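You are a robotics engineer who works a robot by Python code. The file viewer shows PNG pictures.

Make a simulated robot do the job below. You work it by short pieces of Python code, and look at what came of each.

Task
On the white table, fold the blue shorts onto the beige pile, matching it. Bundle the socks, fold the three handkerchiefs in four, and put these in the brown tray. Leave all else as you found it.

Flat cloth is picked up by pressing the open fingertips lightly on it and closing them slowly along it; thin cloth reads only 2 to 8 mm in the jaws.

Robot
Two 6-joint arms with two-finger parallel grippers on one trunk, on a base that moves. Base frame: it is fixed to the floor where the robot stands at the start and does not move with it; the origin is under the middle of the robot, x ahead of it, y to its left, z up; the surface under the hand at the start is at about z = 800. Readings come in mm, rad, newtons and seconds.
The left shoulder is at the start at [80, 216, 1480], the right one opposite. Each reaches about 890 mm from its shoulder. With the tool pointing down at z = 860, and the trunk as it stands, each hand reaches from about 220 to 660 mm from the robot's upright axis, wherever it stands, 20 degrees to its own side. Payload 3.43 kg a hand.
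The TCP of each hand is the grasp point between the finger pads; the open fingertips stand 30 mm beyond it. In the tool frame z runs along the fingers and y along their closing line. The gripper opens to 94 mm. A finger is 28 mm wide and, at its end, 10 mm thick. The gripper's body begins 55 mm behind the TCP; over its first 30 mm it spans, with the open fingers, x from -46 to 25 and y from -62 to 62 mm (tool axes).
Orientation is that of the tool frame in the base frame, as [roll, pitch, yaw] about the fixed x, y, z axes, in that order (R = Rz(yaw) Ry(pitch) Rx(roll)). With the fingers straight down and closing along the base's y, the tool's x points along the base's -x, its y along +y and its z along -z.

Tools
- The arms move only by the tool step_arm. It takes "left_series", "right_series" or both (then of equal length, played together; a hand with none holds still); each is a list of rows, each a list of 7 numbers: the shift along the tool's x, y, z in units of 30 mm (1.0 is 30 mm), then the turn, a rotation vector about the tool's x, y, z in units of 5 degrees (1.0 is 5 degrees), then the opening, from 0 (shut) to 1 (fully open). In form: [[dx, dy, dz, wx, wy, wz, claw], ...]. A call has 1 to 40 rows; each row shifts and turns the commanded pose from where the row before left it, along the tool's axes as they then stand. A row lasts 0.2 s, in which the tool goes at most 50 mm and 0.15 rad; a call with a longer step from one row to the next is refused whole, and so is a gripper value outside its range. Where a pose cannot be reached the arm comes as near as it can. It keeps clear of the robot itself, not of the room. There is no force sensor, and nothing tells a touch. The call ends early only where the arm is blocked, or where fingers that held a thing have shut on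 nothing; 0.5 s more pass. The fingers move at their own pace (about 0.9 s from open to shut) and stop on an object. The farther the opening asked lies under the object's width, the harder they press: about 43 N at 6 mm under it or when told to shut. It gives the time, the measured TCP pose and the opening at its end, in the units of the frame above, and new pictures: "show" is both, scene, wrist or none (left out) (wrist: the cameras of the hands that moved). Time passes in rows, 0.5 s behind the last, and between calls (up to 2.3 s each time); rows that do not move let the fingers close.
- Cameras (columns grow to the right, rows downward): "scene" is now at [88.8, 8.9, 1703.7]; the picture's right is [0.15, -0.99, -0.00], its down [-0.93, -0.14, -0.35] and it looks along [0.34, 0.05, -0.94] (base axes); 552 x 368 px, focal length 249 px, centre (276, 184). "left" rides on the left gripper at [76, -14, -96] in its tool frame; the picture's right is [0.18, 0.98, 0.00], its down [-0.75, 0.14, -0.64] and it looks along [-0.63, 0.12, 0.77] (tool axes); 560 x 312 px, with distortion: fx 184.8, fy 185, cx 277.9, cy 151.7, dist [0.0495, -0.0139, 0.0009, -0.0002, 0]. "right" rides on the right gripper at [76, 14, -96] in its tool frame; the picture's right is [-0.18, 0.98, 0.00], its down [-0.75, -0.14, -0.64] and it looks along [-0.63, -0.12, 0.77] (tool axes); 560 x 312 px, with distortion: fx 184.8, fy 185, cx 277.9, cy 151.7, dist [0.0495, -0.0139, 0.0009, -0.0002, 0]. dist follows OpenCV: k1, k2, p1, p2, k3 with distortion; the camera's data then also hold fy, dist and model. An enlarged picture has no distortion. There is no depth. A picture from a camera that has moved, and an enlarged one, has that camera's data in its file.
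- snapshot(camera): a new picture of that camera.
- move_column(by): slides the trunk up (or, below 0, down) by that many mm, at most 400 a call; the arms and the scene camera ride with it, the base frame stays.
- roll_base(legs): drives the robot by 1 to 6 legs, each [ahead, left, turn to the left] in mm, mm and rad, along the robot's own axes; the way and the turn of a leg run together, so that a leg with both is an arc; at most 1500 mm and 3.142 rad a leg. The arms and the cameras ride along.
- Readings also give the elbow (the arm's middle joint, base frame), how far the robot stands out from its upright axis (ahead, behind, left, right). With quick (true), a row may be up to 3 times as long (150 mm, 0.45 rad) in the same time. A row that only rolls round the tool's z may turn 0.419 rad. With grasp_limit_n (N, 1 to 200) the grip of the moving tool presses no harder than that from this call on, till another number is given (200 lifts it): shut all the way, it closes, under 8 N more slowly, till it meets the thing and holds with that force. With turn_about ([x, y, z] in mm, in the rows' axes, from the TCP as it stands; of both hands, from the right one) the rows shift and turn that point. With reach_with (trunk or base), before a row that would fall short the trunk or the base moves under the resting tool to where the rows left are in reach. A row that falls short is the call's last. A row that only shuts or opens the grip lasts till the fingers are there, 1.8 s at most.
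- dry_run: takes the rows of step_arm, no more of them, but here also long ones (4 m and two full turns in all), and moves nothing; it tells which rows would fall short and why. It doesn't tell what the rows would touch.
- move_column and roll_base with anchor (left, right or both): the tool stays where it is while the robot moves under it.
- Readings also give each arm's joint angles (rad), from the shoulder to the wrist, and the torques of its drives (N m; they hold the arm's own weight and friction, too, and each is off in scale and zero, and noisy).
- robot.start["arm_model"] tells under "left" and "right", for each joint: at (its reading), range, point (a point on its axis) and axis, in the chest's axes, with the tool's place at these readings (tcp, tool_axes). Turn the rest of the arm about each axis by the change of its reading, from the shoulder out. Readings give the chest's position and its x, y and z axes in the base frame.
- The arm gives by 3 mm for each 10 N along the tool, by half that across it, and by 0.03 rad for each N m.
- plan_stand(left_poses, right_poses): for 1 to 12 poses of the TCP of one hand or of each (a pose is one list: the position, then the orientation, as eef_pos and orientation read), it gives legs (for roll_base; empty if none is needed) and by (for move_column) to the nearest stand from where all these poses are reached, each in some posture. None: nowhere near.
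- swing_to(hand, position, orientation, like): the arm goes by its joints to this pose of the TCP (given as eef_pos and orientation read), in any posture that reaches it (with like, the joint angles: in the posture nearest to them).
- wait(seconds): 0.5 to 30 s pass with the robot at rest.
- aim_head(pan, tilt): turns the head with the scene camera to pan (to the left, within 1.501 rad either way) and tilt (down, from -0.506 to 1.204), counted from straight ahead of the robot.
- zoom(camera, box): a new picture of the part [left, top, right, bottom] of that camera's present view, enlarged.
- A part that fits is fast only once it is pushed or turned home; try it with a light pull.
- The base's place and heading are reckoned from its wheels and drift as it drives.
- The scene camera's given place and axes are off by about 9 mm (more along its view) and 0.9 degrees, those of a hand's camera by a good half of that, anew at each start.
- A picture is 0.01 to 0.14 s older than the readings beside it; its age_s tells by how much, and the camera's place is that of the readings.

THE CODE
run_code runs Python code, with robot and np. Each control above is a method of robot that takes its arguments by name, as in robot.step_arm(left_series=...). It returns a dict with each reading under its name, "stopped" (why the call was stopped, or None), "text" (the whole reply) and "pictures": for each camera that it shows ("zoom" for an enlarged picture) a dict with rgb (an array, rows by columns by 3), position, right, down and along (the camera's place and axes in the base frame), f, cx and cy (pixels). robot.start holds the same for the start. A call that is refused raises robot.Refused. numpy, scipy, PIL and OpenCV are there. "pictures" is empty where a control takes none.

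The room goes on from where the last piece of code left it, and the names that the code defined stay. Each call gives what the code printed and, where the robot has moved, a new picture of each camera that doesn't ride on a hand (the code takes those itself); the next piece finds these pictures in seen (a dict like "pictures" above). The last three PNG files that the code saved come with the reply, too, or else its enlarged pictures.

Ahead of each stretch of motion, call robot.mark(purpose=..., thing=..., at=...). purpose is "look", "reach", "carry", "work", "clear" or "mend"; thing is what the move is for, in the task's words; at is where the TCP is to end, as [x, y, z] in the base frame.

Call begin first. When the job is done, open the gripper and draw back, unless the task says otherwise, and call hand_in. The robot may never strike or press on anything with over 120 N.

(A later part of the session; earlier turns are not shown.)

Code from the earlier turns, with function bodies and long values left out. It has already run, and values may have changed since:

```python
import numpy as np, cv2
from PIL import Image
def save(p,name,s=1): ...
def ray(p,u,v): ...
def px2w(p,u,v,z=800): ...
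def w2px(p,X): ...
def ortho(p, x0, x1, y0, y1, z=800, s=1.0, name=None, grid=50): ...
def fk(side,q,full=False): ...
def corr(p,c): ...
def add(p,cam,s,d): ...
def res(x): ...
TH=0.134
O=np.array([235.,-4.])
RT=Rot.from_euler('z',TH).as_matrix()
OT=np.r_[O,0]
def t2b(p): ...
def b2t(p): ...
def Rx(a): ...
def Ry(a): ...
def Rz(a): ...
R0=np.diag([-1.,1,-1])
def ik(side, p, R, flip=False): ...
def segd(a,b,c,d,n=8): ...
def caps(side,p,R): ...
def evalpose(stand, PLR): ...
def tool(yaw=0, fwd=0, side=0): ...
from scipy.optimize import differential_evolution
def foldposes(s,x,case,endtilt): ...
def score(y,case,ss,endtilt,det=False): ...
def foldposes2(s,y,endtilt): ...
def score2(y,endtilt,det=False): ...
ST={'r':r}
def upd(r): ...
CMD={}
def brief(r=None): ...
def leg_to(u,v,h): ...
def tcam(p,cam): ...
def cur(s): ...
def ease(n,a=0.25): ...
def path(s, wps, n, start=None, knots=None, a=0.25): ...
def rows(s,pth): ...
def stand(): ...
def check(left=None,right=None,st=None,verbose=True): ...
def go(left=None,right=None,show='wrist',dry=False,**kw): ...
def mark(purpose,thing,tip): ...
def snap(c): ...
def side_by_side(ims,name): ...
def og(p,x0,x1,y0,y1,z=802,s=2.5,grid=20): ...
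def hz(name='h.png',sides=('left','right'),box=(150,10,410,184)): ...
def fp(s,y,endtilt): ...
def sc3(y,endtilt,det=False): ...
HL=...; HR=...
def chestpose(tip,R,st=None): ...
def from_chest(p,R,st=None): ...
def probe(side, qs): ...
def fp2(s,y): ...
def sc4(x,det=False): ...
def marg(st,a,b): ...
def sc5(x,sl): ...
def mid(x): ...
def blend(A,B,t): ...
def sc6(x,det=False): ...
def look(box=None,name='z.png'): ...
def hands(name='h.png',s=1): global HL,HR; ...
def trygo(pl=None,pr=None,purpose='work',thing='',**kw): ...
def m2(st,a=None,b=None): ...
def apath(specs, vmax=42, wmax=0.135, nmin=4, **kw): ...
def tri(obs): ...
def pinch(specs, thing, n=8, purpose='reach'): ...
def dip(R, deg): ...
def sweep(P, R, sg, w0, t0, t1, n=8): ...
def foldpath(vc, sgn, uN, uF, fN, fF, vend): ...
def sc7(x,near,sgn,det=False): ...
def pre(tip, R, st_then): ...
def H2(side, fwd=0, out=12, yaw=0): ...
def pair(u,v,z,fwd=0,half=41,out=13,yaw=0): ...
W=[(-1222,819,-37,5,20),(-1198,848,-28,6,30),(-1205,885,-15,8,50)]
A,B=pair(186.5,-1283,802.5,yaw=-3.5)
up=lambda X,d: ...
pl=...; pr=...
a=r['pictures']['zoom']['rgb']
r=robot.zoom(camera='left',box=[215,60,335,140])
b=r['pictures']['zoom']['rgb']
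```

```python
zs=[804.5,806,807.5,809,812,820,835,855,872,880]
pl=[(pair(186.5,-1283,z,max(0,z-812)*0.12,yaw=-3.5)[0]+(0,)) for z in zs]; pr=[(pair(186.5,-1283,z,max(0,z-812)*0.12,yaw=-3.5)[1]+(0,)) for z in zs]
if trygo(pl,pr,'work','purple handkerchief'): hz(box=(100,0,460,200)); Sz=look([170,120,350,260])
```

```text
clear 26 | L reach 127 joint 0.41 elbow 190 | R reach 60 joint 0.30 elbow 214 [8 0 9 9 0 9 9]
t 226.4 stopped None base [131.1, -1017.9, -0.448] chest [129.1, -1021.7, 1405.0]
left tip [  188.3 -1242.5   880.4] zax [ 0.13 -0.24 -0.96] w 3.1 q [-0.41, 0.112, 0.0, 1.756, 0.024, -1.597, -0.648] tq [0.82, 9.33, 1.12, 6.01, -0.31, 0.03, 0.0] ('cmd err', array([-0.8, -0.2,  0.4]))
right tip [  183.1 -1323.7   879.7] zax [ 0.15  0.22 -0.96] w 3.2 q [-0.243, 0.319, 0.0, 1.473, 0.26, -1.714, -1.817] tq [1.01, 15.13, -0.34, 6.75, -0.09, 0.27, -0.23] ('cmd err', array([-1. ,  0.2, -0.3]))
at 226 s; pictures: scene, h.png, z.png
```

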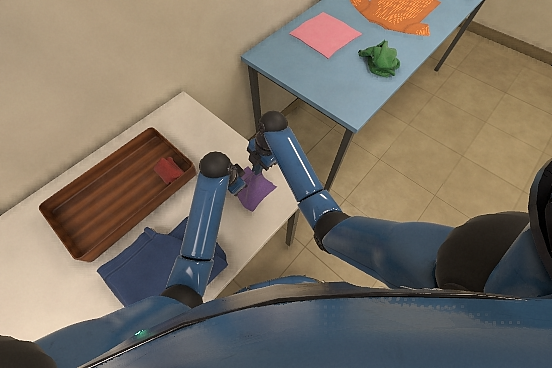

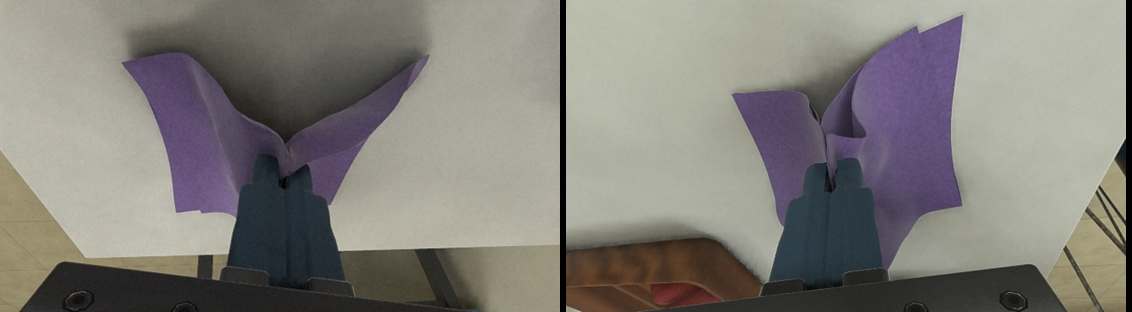

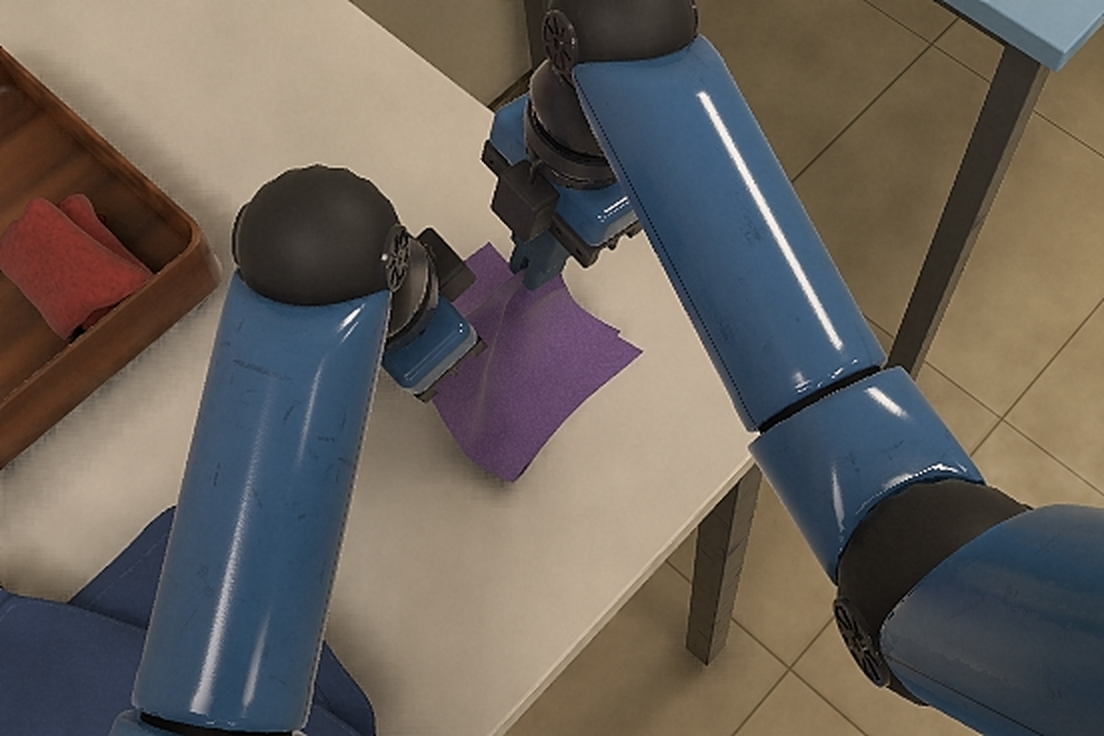

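```python
stT=(-230,-990,0,1405)
A,B=pair(555,-985,1000,42); a=pre(*A,stT); b=pre(*B,stT)
A1,B1=pair(205,-1290,965,20,yaw=-8)
pl,pr=apath({'left':[(*A1,0),(*a,0)],'right':[(*B1,0),(*b,0)]},knots=[0,.27,1],vmax=32,a=0.25)
for u,z,f in [(590,955,44),(530,885,34),(465,816,24)]: print('  tray',m2(stT,*pair(u,-985,z,f)))
if trygo(pl,pr,'carry','purple handkerchief'):
    mark('carry','purple handkerchief',A[0])
    upd(robot.roll_base(legs=[leg_to(*stT[:3])])); CMD.clear(); brief(); print(stand())
    hands(); Sz=look([130,50,370,230]); side_by_side([og(HL,340,680,-1220,-720,z=806,s=1.3,grid=20),og(HR,340,680,-1220,-720,z=806,s=1.3,grid=20)],'b.png')
```

```text
Traceback (most recent call last):
  File "code31", line 6, in m2
    o,cl=evalpose(st,d); return 'cl %.0f '%cl+' | '.join('%s reach %.0f joint %.2f elb %.0f q%s'%(k[0],o[k][1],o[k][2],o[k][3],o[k][0][JI].round(2)) for k in o)
         ~~~~~~~~^^^^^^
  File "code7", line 39, in evalpose
    q,m,c=caps(s,Rb.T@(p-ob),Rb.T@R); C[s]=c
          ~~~~^^^^^^^^^^^^^^^^^^^^^^
  File "code7", line 33, in caps
    q,sh,E,W,m=ik(side,p,R); cam=p+R@np.array([76,-14 if side=='left' else 14,-96])
               ~~^^^^^^^^^^
  File "code7", line 20, in ik
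    q1=a-A1; q3=e+A1+A2
       ~^~~
ValueError: setting an array element with a sequence. The requested array has an inhomogeneous shape after 2 dimensions. The detected shape was (2, 3) + inhomogeneous part.
at 226 s; pictures: none, as the robot has not moved
```

```python
A1=np.arctan2(37,362.4)
Am,Bm=pair(205,-1290,965,20,yaw=-8)
for u,z,f in [(590,955,44),(530,885,34),(465,816,24)]: print('  tray',m2(stT,*pair(u,-985,z,f)))
if trygo(pl,pr,'carry','purple handkerchief'):
    mark('carry','purple handkerchief',A[0])
    upd(robot.roll_base(legs=[leg_to(*stT[:3])])); CMD.clear(); brief(); print(stand())
    hands(); Sz=look([130,50,370,230]); side_by_side([og(HL,340,680,-1220,-720,z=806,s=1.3,grid=20),og(HR,340,680,-1220,-720,z=806,s=1.3,grid=20)],'b.png')
```

```text
tray cl 26 l reach 26 joint 0.74 elb 309 q[-0.2   0.76  0.77  0.13 -0.75 -1.52] | r reach 24 joint 0.72 elb 312 q[-0.21  0.77  0.75  0.11 -0.74 -1.5 ]
  tray cl 26 l reach 30 joint 0.76 elb 282 q[-0.21  0.66  0.81  0.14 -0.86 -1.49] | r reach 28 joint 0.74 elb 285 q[-0.23  0.67  0.79  0.13 -0.85 -1.47]
  tray cl 26 l reach 28 joint 0.75 elb 263 q[-0.22  0.58  0.79  0.17 -0.93 -1.47] | r reach 26 joint 0.73 elb 266 q[-0.24  0.6   0.77  0.16 -0.91 -1.45]
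clear 25 | L reach 73 joint 0.30 elbow 189 | R reach 71 joint 0.24 elbow 207 [13 18  4  1 18  4  6]
t 230.6 stopped None base [131.1, -1017.9, -0.448] chest [129.5, -1021.6, 1405.0]
left tip [  439.1 -1388.2  1000.7] zax [ 0.42 -0.55 -0.72] w 2.9 q [-0.208, 0.639, 0.0, 1.159, 0.101, -1.042, -1.463] tq [1.8, 18.43, 1.0, 7.0, -0.37, 0.81, -0.03] ('cmd err', array([-0.5,  0.2,  0.7]))
right tip [  394.1 -1456.5   999.5] zax [ 0.67 -0.17 -0.73] w 3.2 q [-0.225, 0.648, 0.0, 1.141, 0.087, -1.037, -1.45] tq [0.9, 19.54, -0.38, 7.91, -0.37, 0.79, -0.11] ('cmd err', array([-0.3,  0.3, -0.4]))
t 233.5 stopped None base [139.9, -1019.0, 0.131] chest [137.3, -1018.6, 1405.0]
left tip [ 552.  -950.8 1000.1] zax [ 0.65 -0.23 -0.72] w 2.9 q [-0.209, 0.637, 0.0, 1.159, 0.099, -1.04, -1.468] tq [1.48, 19.15, 1.64, 7.23, -0.2, 0.8, 0.02] 
right tip [  551.9 -1032.3   999.9] zax [ 0.65  0.22 -0.73] w 3.2 q [-0.227, 0.649, 0.0, 1.14, 0.086, -1.035, -1.447] tq [0.95, 20.39, -0.33, 7.59, -0.33, 0.8, -0.2] 
(np.float64(-232.37405407167), np.float64(-992.4518874959615), np.float64(-0.0049441482750818), np.float64(1405.0))
at 234 s; pictures: scene, h.png, z.png, b.png
```

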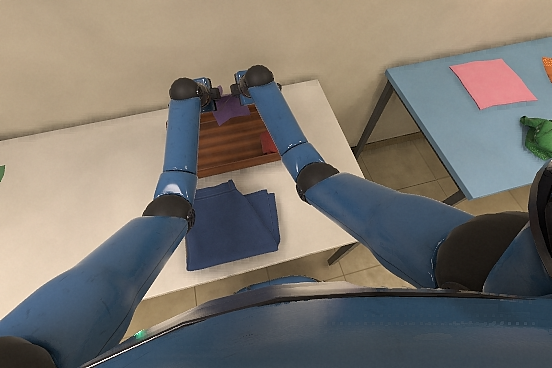

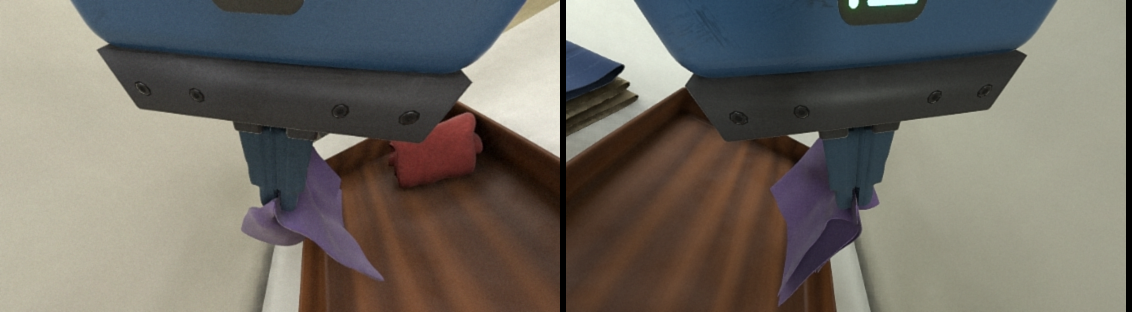

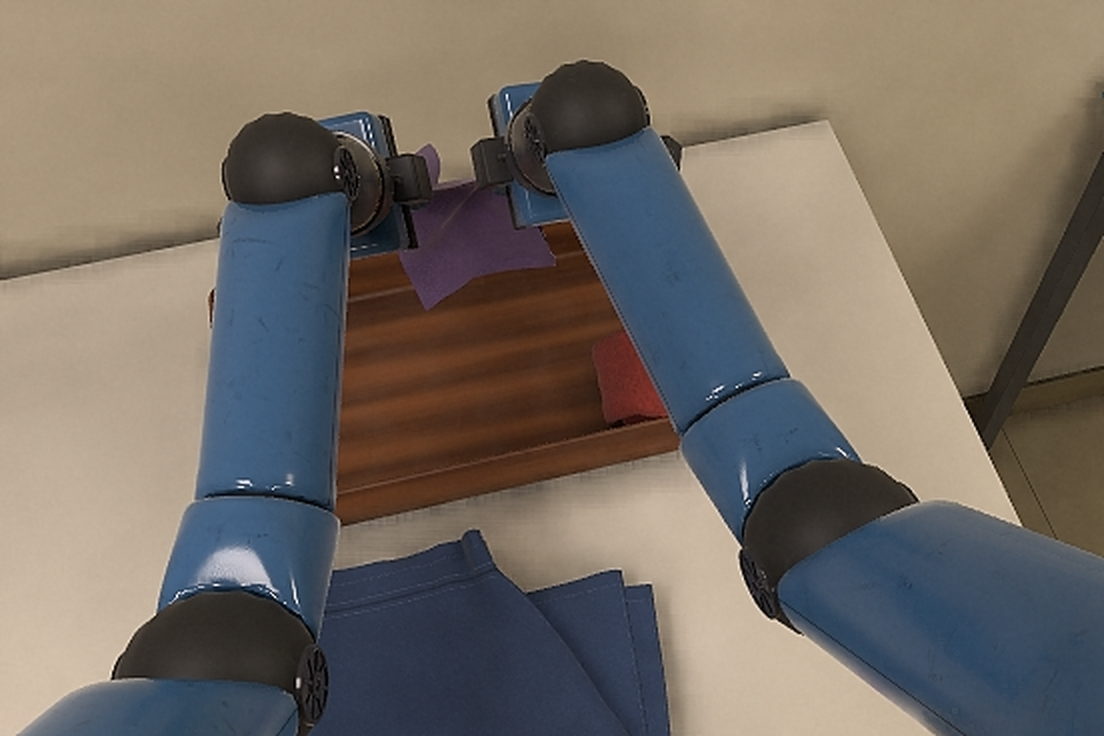

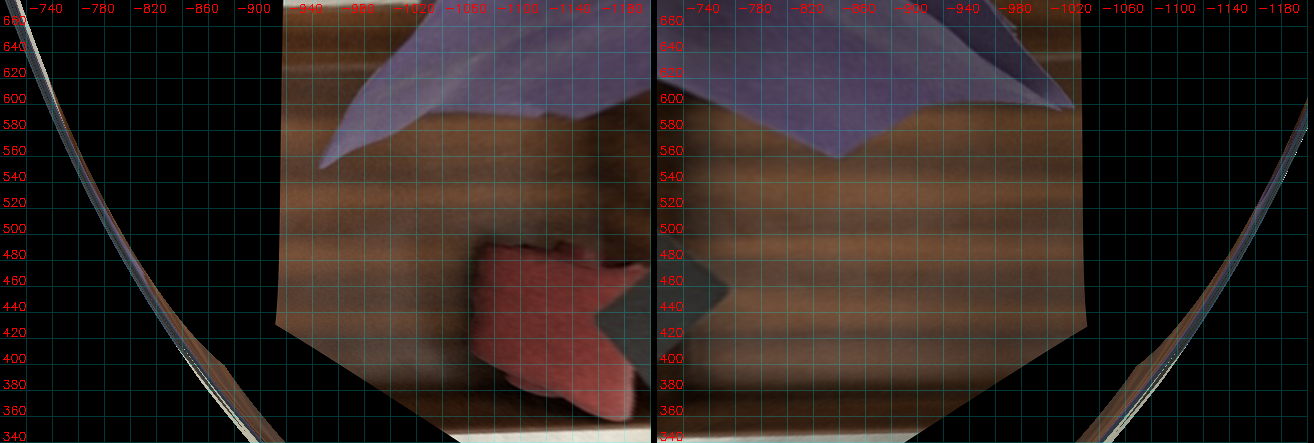

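```python
def both(W,**kw):
    # W: list of (u,v,z,fwd,opening[,half,out,yaw])
    L=[];Rr=[]
    for w in W:
        a,b=pair(w[0],w[1],w[2],w[3],*w[5:]); L.append((*a,w[4])); Rr.append((*b,w[4]))
    return apath({'left':L,'right':Rr},**kw)
pl,pr=both([(600,-977,960,46,0),(600,-975,925,45,0),(548,-975,886,38,0),(495,-975,840,29,0),(464,-975,817,24,0)],vmax=20,a=0.2)
if trygo(pl,pr,'carry','purple handkerchief'): hz(box=(100,0,460,200)); Sz=look([160,70,320,190]); hands('a.png')
```

```text
clear 26 | L reach 4 joint 0.39 elbow 261 | R reach -5 joint 0.18 elbow 272 [ 0  8  8 21  8  7 21]
NOT RUN right hand would fall short: row 8 (row 8: the arm is stretched; short by 5.0 mm and 0.0 rad; another posture of the arm reaches the last pose; with reach_with the robot looks for a place from which the rows are in reach)
at 234 s; pictures: scene
```

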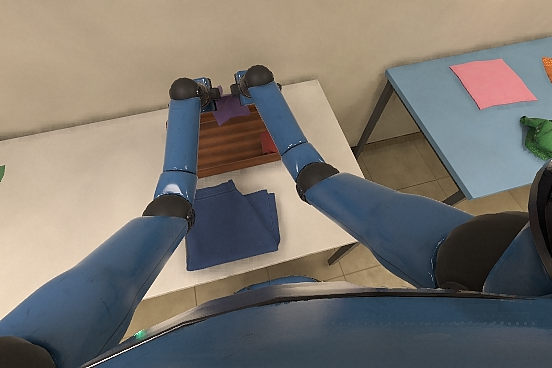

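```python
mark('carry','purple handkerchief',(552,-950,960))
upd(robot.move_column(by=-40)); CMD.clear()
pl,pr=both([(592,-979,952,45,0),(598,-975,924,45,0),(548,-975,886,38,0),(495,-975,840,29,0),(464,-975,817,24,0)],vmax=20,a=0.2)
if trygo(pl,pr,'carry','purple handkerchief'): hz(box=(100,0,460,200)); Sz=look([160,60,320,180]); hands('a.png')
```

```text
clear 26 | L reach 22 joint 0.70 elbow 213 | R reach 13 joint 0.58 elbow 222 [ 0  5  5 18  5  5 18]
t 240.0 stopped None base [139.9, -1019.0, 0.131] chest [136.6, -1019.4, 1365.3]
left tip [ 465.  -933.9  818.8] zax [ 0.4  -0.23 -0.89] w 3.1 q [-0.188, 0.531, 0.0, 1.016, 0.164, -1.091, -1.473] tq [0.78, 14.0, 1.06, 4.95, -0.3, -0.14, 0.12] ('cmd err', array([0.8, 0.2, 1.7]))
right tip [  464.1 -1016.    817.4] zax [ 0.4   0.23 -0.89] w 3.2 q [-0.265, 0.572, 0.0, 0.942, 0.133, -1.052, -1.396] tq [1.71, 18.12, -0.33, 6.39, -0.33, 0.27, -0.23] ('cmd err', array([-0.1, -0. ,  0.3]))
at 240 s; pictures: scene, h.png, z.png, a.png
```

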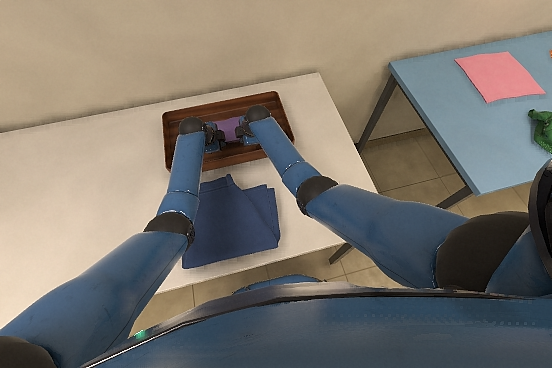

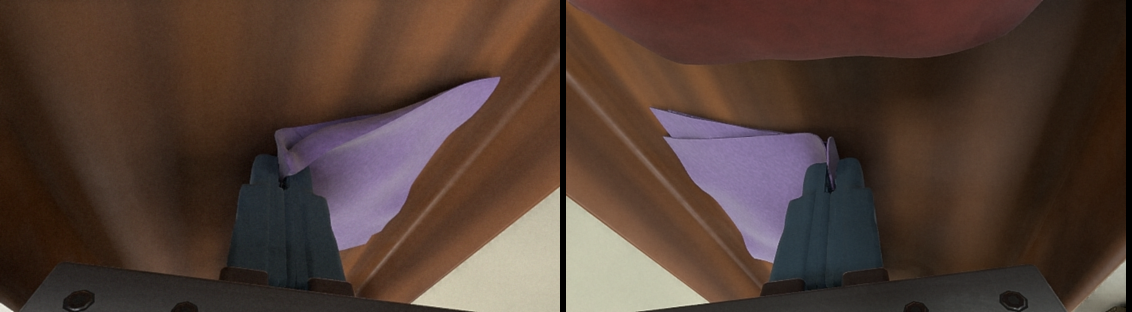

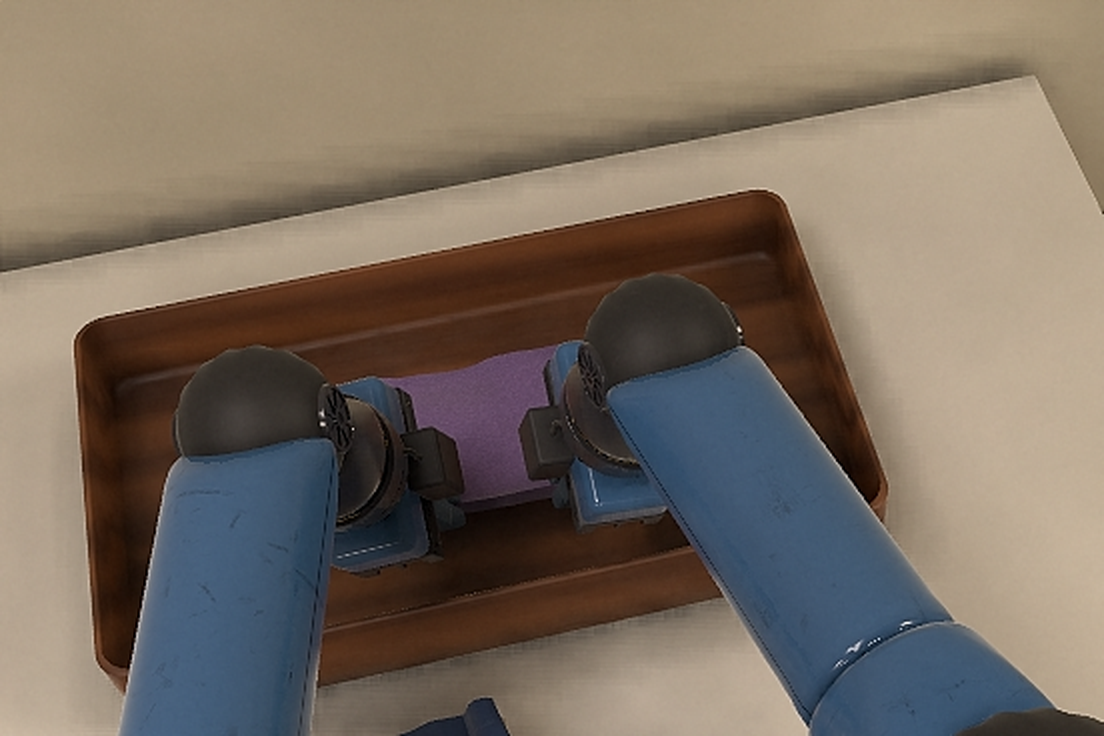

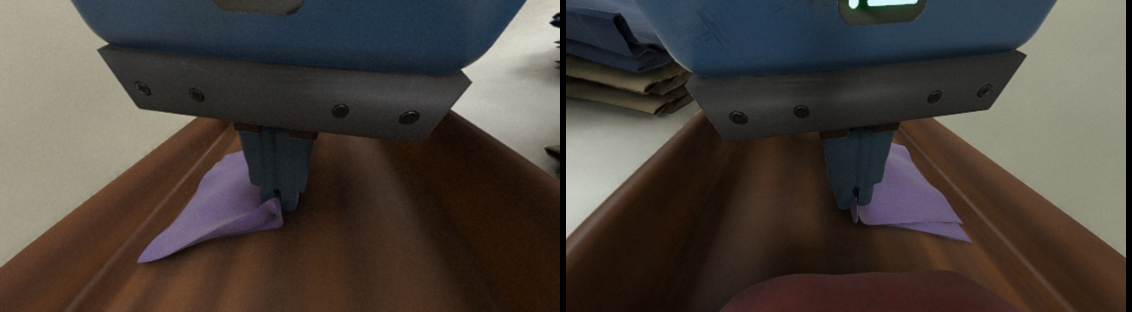

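```python
pl,pr=both([(462,-975,825,24,20),(442,-975,850,21,26),(420,-975,925,18,45,70,8)],knots=[0,.32,.62,1],nmin=10,a=0.15)
if trygo(pl,pr,'clear','purple handkerchief'): hands(); Sz=look([160,60,320,180])
```

```text
clear 26 | L reach 52 joint 0.39 elbow 200 | R reach 43 joint 0.41 elbow 207 [2 0 9 7 0 9 7]
t 242.5 stopped None base [139.9, -1019.1, 0.131] chest [137.4, -1019.4, 1365.2]
left tip [ 420.4 -904.3  924.5] zax [ 0.31 -0.14 -0.94] w 45.2 q [-0.18, 0.48, 0.0, 1.477, 0.082, -1.621, -1.389] tq [-0.14, 16.35, 0.87, 6.17, -0.08, 0.37, 0.1] ('cmd err', array([ 0.4,  0.7, -0.6]))
right tip [  420.5 -1045.8   925. ] zax [ 0.31  0.14 -0.94] w 45.4 q [-0.26, 0.51, 0.0, 1.428, 0.059, -1.599, -1.325] tq [-0.15, 17.1, -0.33, 6.6, 0.06, 0.44, -0.18] ('cmd err', array([ 0.5, -0.8, -0.1]))
at 242 s; pictures: scene, h.png, z.png
```

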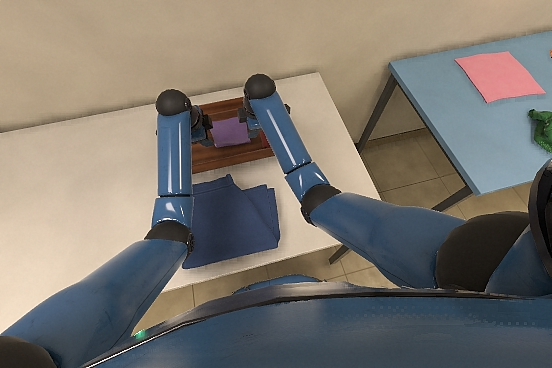

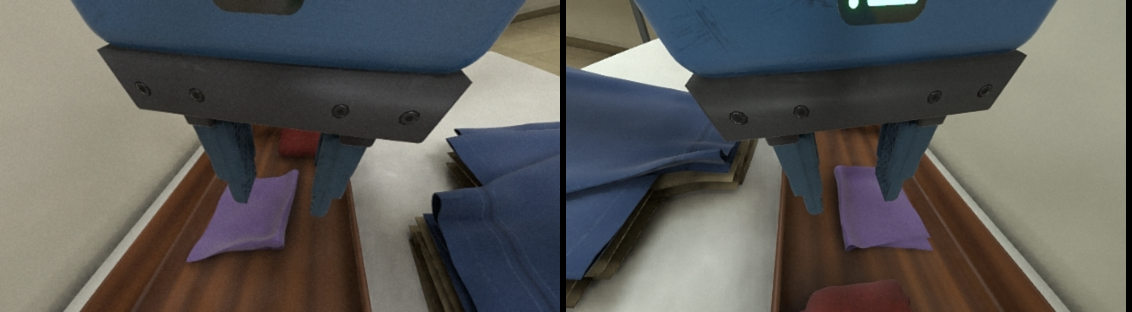

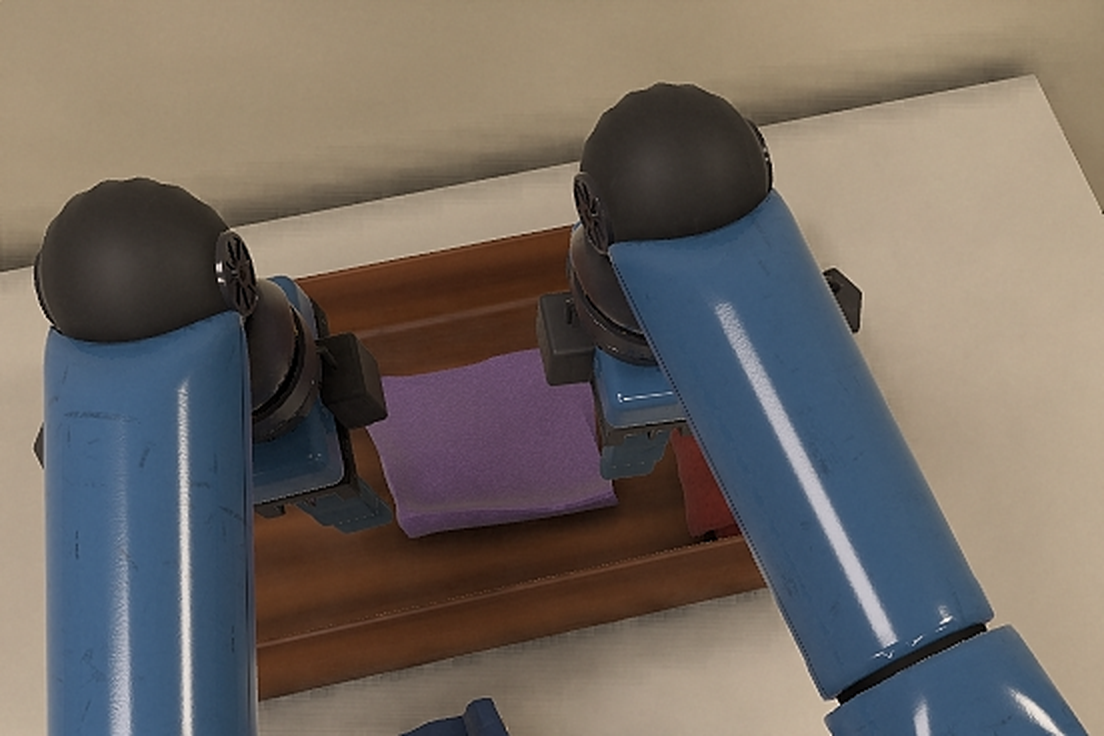

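```python
def hzr(sides,boxes,name='h.png',s=1):
    side_by_side([cv2.resize(np.ascontiguousarray(robot.zoom(camera=c,box=list(b))['pictures']['zoom']['rgb'][::-1,::-1]),None,fx=s,fy=s,interpolation=cv2.INTER_CUBIC) for c,b in zip(sides,boxes)],name)
hzr(['left','right'],[(225,35,405,150),(160,45,340,160)])
side_by_side([og(HL,400,640,-1080,-860,z=812,s=2.5,grid=20),og(HR,400,640,-1080,-860,z=812,s=2.5,grid=20)],'b.png')
```

```text
at 242 s; pictures: h.png, b.png
```

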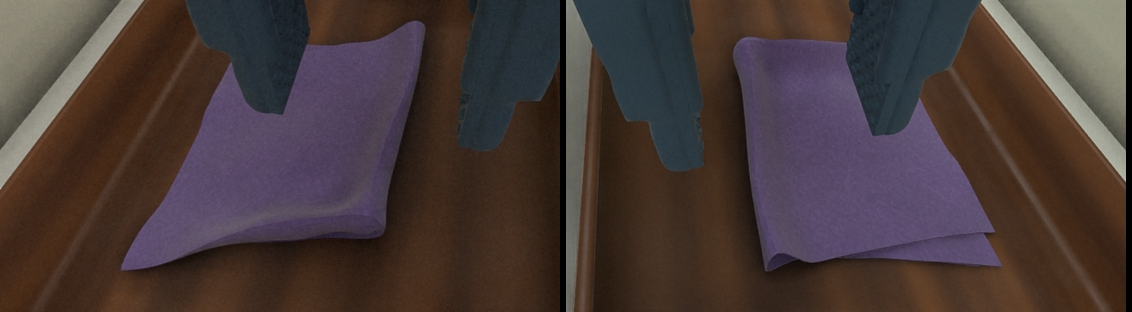

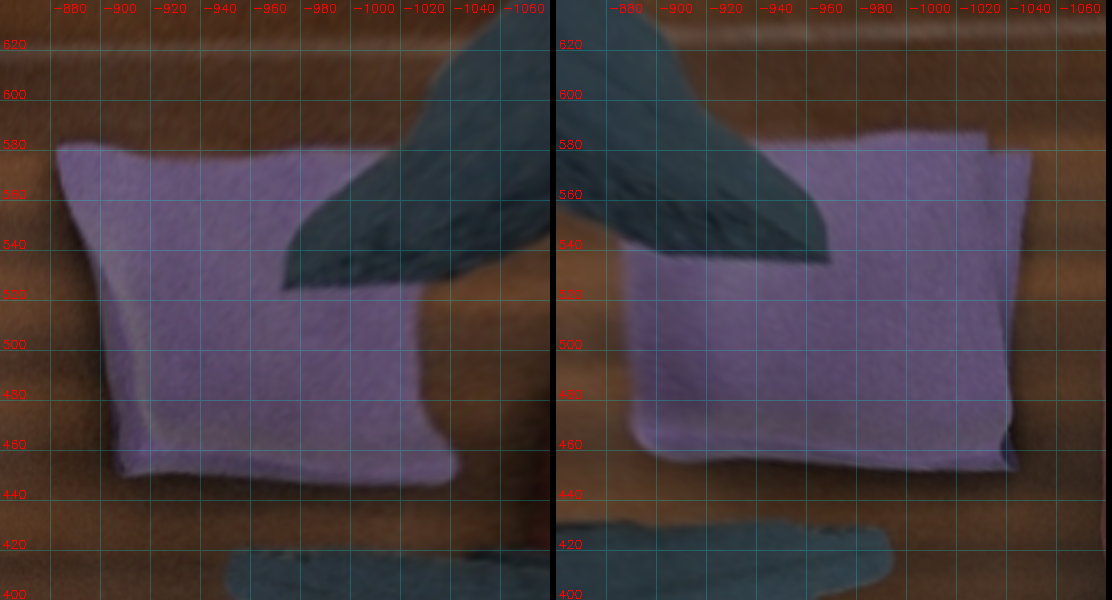

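```python
def T2(cdir,tilt):
    # closing line along angle cdir (deg from +v toward -u, as yaw), leaning back about it by tilt
    return Rz(np.radians(cdir))@Ry(-np.radians(tilt))@R0
stG=(-222,75,0.32,1335)
GL=((434,12,806),T2(-52,24)); GRr=((604,-76,808),T2(0,34))
print(m2(stG,GL,GRr))
a=pre((410,20,895),GL[1],stG); b=pre((555,-76,895),GRr[1],stG); print(a[0],b[0])
pl,pr=apath({'left':[(*a,44)],'right':[(*b,44)]},a=0.2,wmax=0.14); check(pl,pr)
```

```text
cl 50 l reach -19 joint 0.18 elb 312 q[-0.67  1.    0.22  0.28 -0.88 -0.7 ] | r reach 40 joint 0.87 elb 199 q[ 0.27  0.61  0.9  -0.04 -0.92  0.07]
[  348.91006562 -1247.32250084   925.2       ] [  455.63260069 -1384.62253911   925.2       ]
clear 41 | L reach 40 joint 0.30 elbow 201 | R reach 123 joint 0.41 elbow 181 [11 16 16  0  0  0  9]
at 242 s; pictures: none, as the robot has not moved
```

```python
def sc8(x,det=False):
    st=(-222,x[0],x[1],x[2]); a=(np.array([434,12,806.]),T2(-52,x[3])); b=(np.array([604,-76,808.]),T2(0,x[4]))
    M=marg(st,a,b)
    if det: print(M.round())
    return -min(M.min(),70)+0.8*x[3]+0.8*x[4]+0.02*x[0]-0.05*x[2]
r=differential_evolution(sc8,[(-200,150),(-0.2,0.6),(1260,1380),(5,35),(15,40)],maxiter=40,popsize=8,seed=1,polish=False); print(r.x.round(2)); sc8(r.x,True); XG=r.x
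```

```text
[-1.39300e+01  3.80000e-01  1.27239e+03  2.65900e+01  1.50100e+01]
[ 70.  91. 195. 195.  77. 330. 210.]
at 242 s; pictures: none, as the robot has not moved
```

```python
def legs_to(u,v,h,turn_first=False):
    x,y,a=ST['r']['robot x, y, heading']; T=t2b([u,v,0])[:2]; th=h+TH-a
    if turn_first:
        d=Rz(-a-th)[:2,:2]@(T-np.array([x,y])); return [[0.,0.,float(th)],[float(d[0]),float(d[1]),0.]]
    d=Rz(-a)[:2,:2]@(T-np.array([x,y])); return [[float(d[0]),float(d[1]),0.],[0.,0.,float(th)]]
mark('reach','green handkerchief',(410,20,895))
upd(robot.roll_base(legs=legs_to(-226,-10,0.38))); CMD.clear(); brief(); print(stand())
hands(); Sz=look([180,50,420,230]); Image.fromarray(og(Sz,300,780,-250,500,z=803,s=1.6,grid=20)).save('b.png')
```

```text
t 249.4 stopped None base [0.1, -23.9, 0.521] chest [3.0, -23.2, 1365.2]
left tip [335.7 345.6 924.4] zax [ 0.34 -0.01 -0.94] w 45.2 q [-0.18, 0.48, 0.0, 1.477, 0.082, -1.62, -1.389] tq [0.42, 15.89, 0.7, 6.31, -0.09, 0.38, 0.0] 
right tip [390.1 215.3 924.6] zax [ 0.23  0.25 -0.94] w 45.4 q [-0.26, 0.51, 0.0, 1.428, 0.059, -1.599, -1.325] tq [-0.17, 16.7, -0.24, 7.07, 0.16, 0.49, -0.19] 
(np.float64(-232.4853262187458), np.float64(11.967167290689448), np.float64(0.3901945090709945), np.float64(1365.2))
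at 249 s; pictures: scene, h.png, z.png, b.png
```

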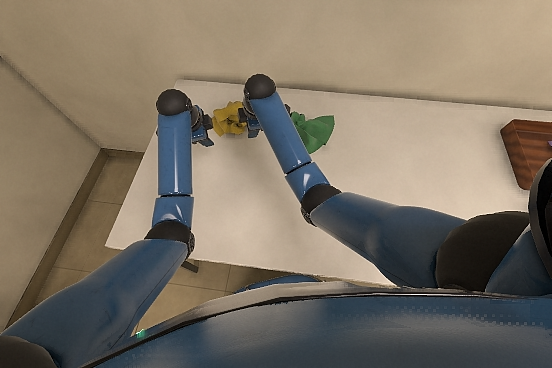

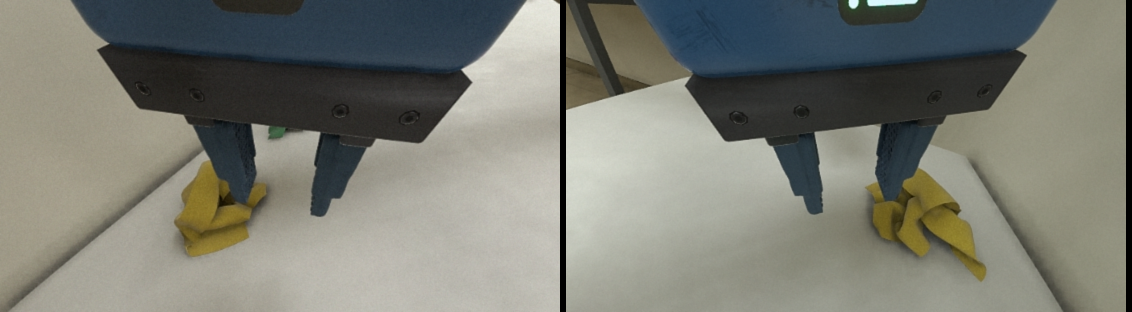

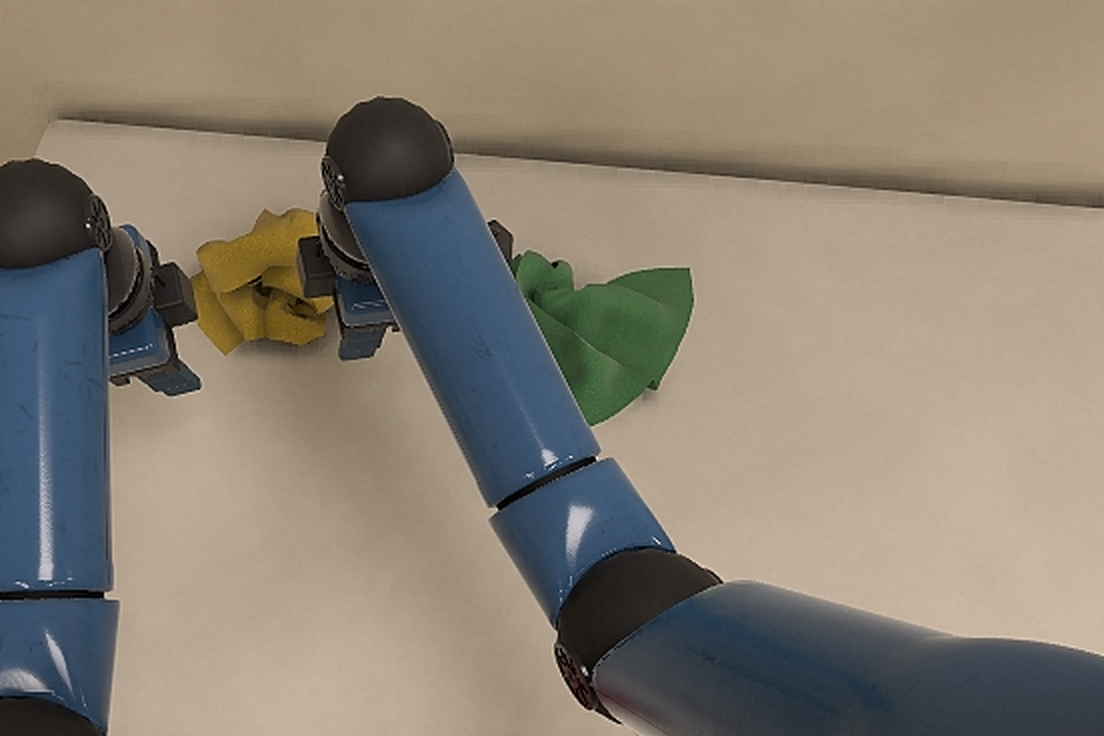

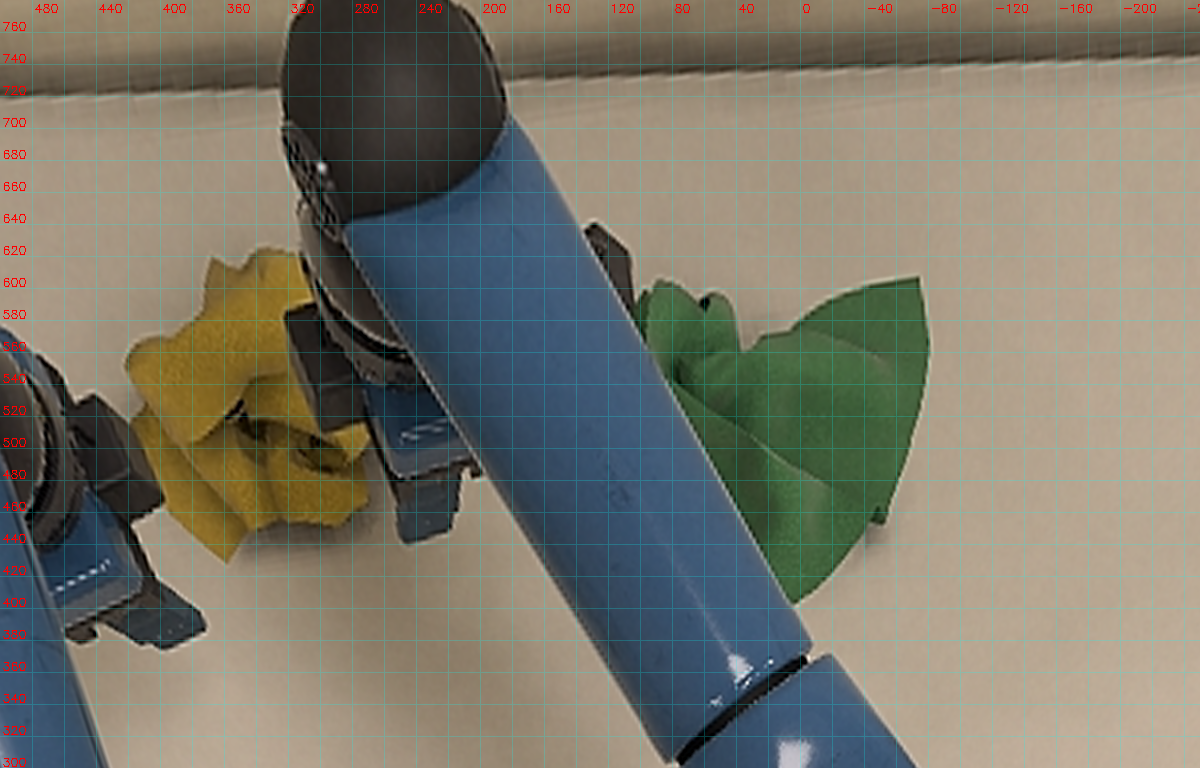

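```python
def raw(c,box=None):
    return (robot.zoom(camera=c,box=list(box))['pictures']['zoom'] if box else robot.snapshot(camera=c)['pictures'][c])
def setframe(th,o):
    global TH,O,RT,OT
    TH=th; O=np.array(o,float); RT=Rz(TH); OT=np.r_[O,0]
def rereg(pts):
    # pts: [(measured (u,v) in present frame, true (u,v))]
    Am=np.array([p[0] for p in pts],float); Bt=np.array([p[1] for p in pts],float)
    a=Am-Am.mean(0); b=Bt-Bt.mean(0); th=np.arctan2((b[:,0]*a[:,1]-b[:,1]*a[:,0]).sum(),(a*b).sum())
    o=Am.mean(0)-Rz(th)[:2,:2]@Bt.mean(0); setframe(TH+th,t2b([o[0],o[1],0])[:2]); print('shift',o.round(1),'turn',round(th,4))
S=snap('scene'); rawY=[raw('left',(270,40,420,170)),raw('right',(140,20,290,150)),raw('scene',(200,90,260,145))]
for uv in [(105.5,246.5),(178,79.5),(383,286),(500,106)]: print(px2w(S,*uv,800).round())
Image.fromarray(og(S,-100,800,-1000,700,z=800,s=0.8,grid=50)).save('a.png')
side_by_side([np.ascontiguousarray(rawY[0]['rgb'][::-1,::-1]),np.ascontiguousarray(rawY[1]['rgb'][::-1,::-1])],'h.png')
```

```text
[-45. 604. 800.]
[713. 633. 800.]
[ -22. -256.  800.]
[ 768. -757.  800.]
at 249 s; pictures: a.png, h.png
```

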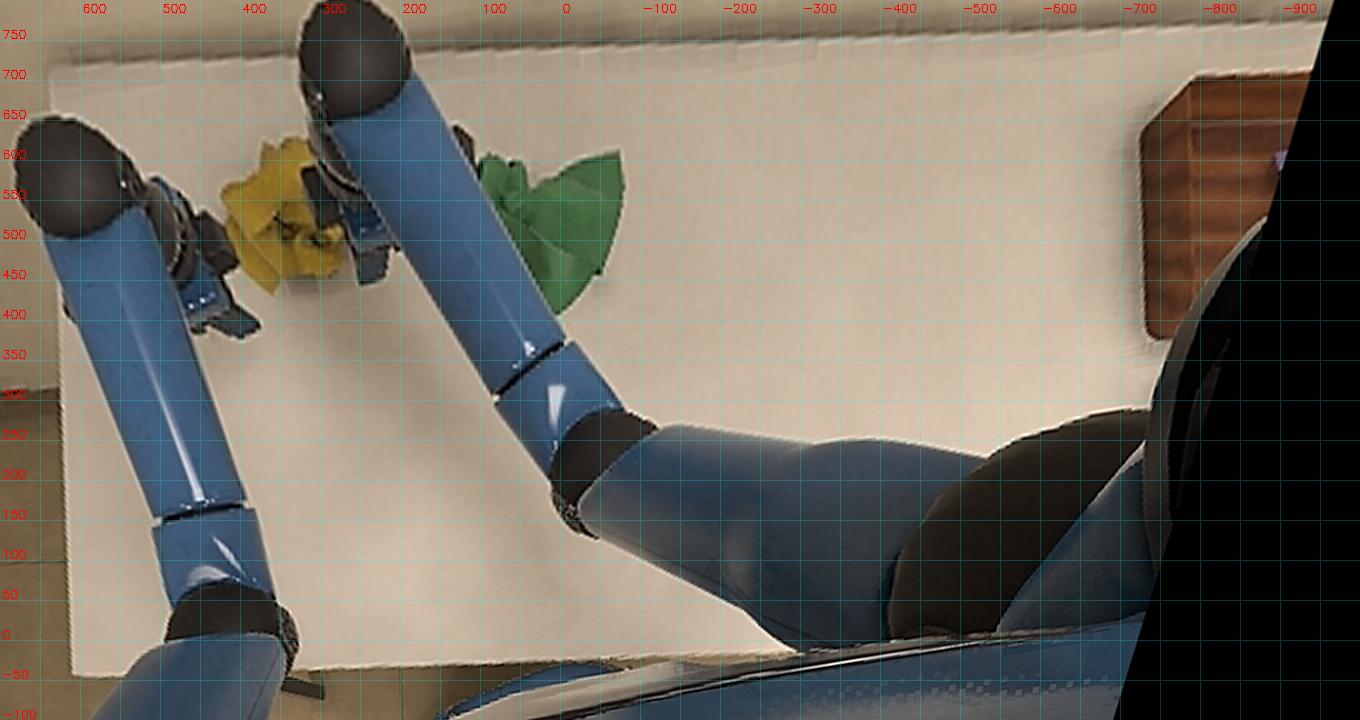

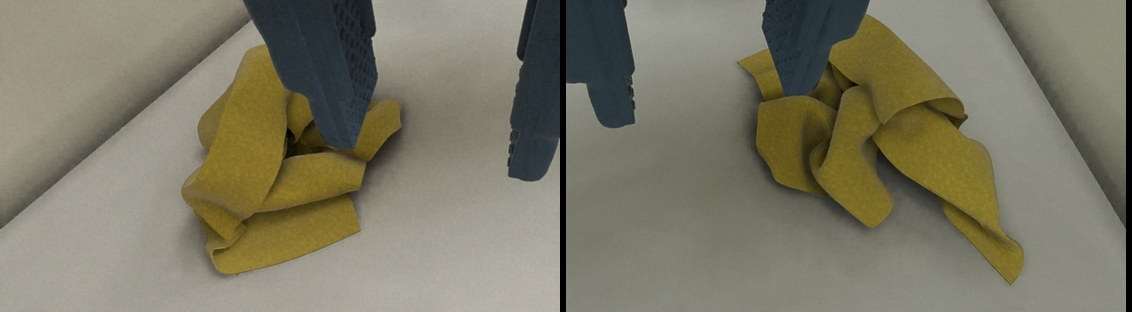

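```python
YOBS=[tcam(rawY[0],'left'),tcam(rawY[1],'right')]
rereg([((-45,604),(0,598)),((713,633),(761,598)),((606,-74),(629,-98)),((768,-757),(762,-793))]); print(stand())
YOBS=[tcam(rawY[0],'left'),tcam(rawY[1],'right'),tcam(rawY[2],'scene')]
print('yellow corners',tri([(YOBS[0],560-360,312-232),(YOBS[1],560-(738-566),312-62)]).round(), px2w(YOBS[1],560-(1011-566),312-285,802).round())
st=list(stand()); st[3]=1290
GL=((434,6,806),T2(-52,28)); GRr=((604,-82,808),T2(0,18)); print(m2(st,GL,GRr))
pl,pr=apath({'left':[((395,25,950),GL[1],44)],'right':[((570,-82,950),GRr[1],44)]},a=0.2,wmax=0.14)
if trygo(pl,pr,'reach','green handkerchief'):
    upd(robot.move_column(by=-75)); CMD.clear(); brief(); hands()
    side_by_side([og(HL,360,560,-120,120,z=802,s=2.6,grid=20),og(HR,500,700,-180,60,z=802,s=2.6,grid=20)],'b.png')
```

```text
shift [-24.3   5.2] turn 0.0374
(np.float64(-207.81159513848243), np.float64(14.53786451335546), np.float64(0.3528254639837759), np.float64(1365.2))
yellow corners [467. 339. 796.] [642. 230. 802.]
cl 68 l reach 29 joint 0.36 elb 193 q[-0.61  0.76  0.81  0.31 -1.18 -0.71] | r reach 35 joint 0.70 elb 193 q[ 0.22  0.76  0.86 -0.04 -1.31  0.14]
clear 63 | L reach 95 joint 0.36 elbow 201 | R reach 91 joint 0.39 elbow 201 [ 8 16  5  0 16 11  5]
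t 253.3 stopped None base [-0.0, -23.8, 0.521] chest [2.5, -22.4, 1365.2]
left tip [394.4  24.7 949.9] zax [ 0.29 -0.37 -0.88] w 45.2 q [-0.599, 0.611, 0.0, 1.292, 0.29, -1.508, -0.621] tq [0.7, 18.01, 0.85, 6.78, 0.33, 0.4, -0.03] ('cmd err', array([-0.6, -0.4, -0.1]))
right tip [569.3 -82.  950.3] zax [ 0.31  0.   -0.95] w 45.4 q [0.213, 0.653, 0.0, 1.269, -0.044, -1.607, 0.131] tq [0.51, 20.08, -0.2, 6.72, 0.05, 0.3, -0.11] ('cmd err', array([-0.8, -0. ,  0.3]))
t 254.7 stopped None base [0.1, -23.8, 0.521] chest [2.4, -22.3, 1290.4]
left tip [393.8  25.2 875.2] zax [ 0.29 -0.37 -0.88] w 45.2 q [-0.599, 0.609, 0.0, 1.295, 0.29, -1.51, -0.621] tq [0.37, 17.42, 1.01, 6.54, 0.34, 0.55, 0.0] 
right tip [569.7 -82.3 876.4] zax [ 0.31  0.   -0.95] w 45.4 q [0.215, 0.654, 0.0, 1.269, -0.044, -1.609, 0.131] tq [-0.23, 18.76, -0.19, 6.72, -0.05, 0.45, -0.14]
at 255 s; pictures: scene, h.png, b.png
```

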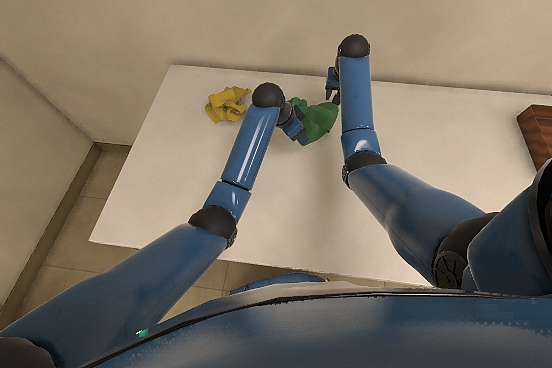

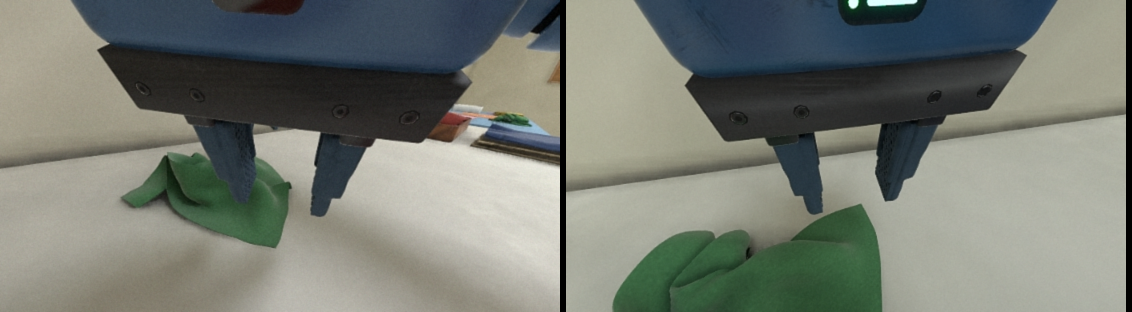

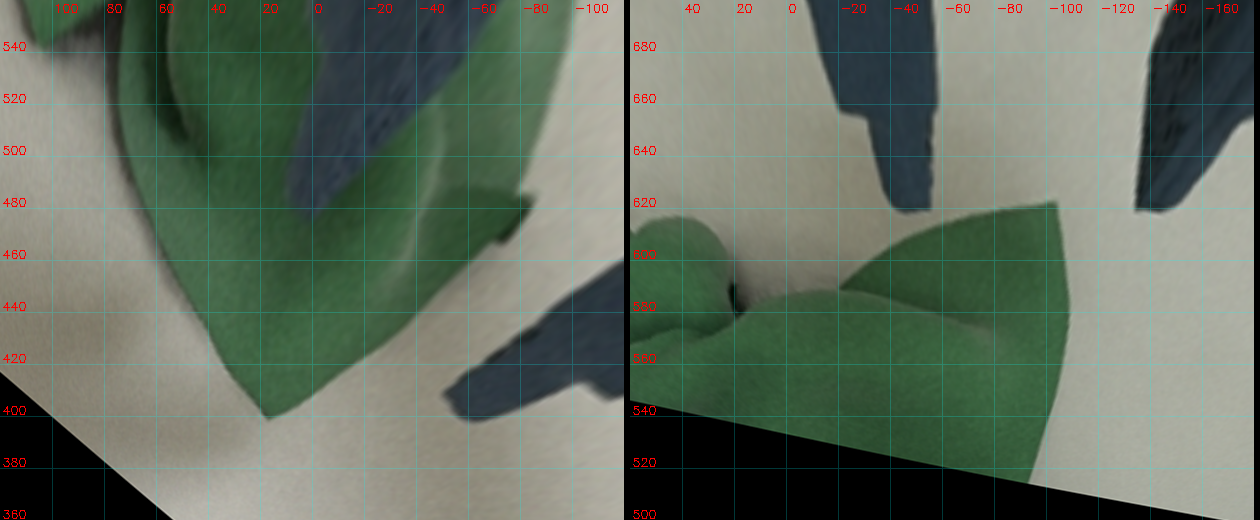

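```python
RGL=T2(-54,28); RGR=T2(3,18)
sl=sweep((445,18,805),RGL,-1,42,2,5,n=7); sr=sweep((603,-68,803),RGR,-1,42,2,5,n=7)
pl=path('left',[(sl[0][0]+[-6,6,26],sl[0][1],42),sl[0]],8,knots=[0,.62,1],a=0.35)+sl[1:]
pr=path('right',[(sr[0][0]+[-4,0,26],sr[0][1],42),sr[0]],8,knots=[0,.62,1],a=0.35)+sr[1:]
if trygo(pl,pr,'reach','green handkerchief'): hz(box=(100,0,460,200))
```

```text
clear 74 | L reach 30 joint 0.35 elbow 156 | R reach 33 joint 0.42 elbow 167 [13 12  7  0 14  0  0]
t 258.1 stopped None base [-0.0, -23.8, 0.521] chest [0.5, -23.0, 1290.5]
left tip [442.6  14.2 808.5] zax [ 0.34 -0.34 -0.88] w 1.9 q [-0.613, 0.747, 0.0, 0.826, 0.264, -1.145, -0.723] tq [1.06, 15.34, 0.89, 4.57, -0.26, 0.0, 0.04] ('cmd err', array([ 0.4, -1.3,  3.7]))
right tip [603.  -71.1 805.8] zax [ 0.31  0.1  -0.95] w 1.9 q [0.243, 0.759, 0.0, 0.846, 0.068, -1.286, 0.037] tq [-0.31, 16.99, -0.37, 4.55, 0.14, 0.16, -0.11] ('cmd err', array([-0.4,  0.5,  3.1]))
at 258 s; pictures: scene, h.png
```

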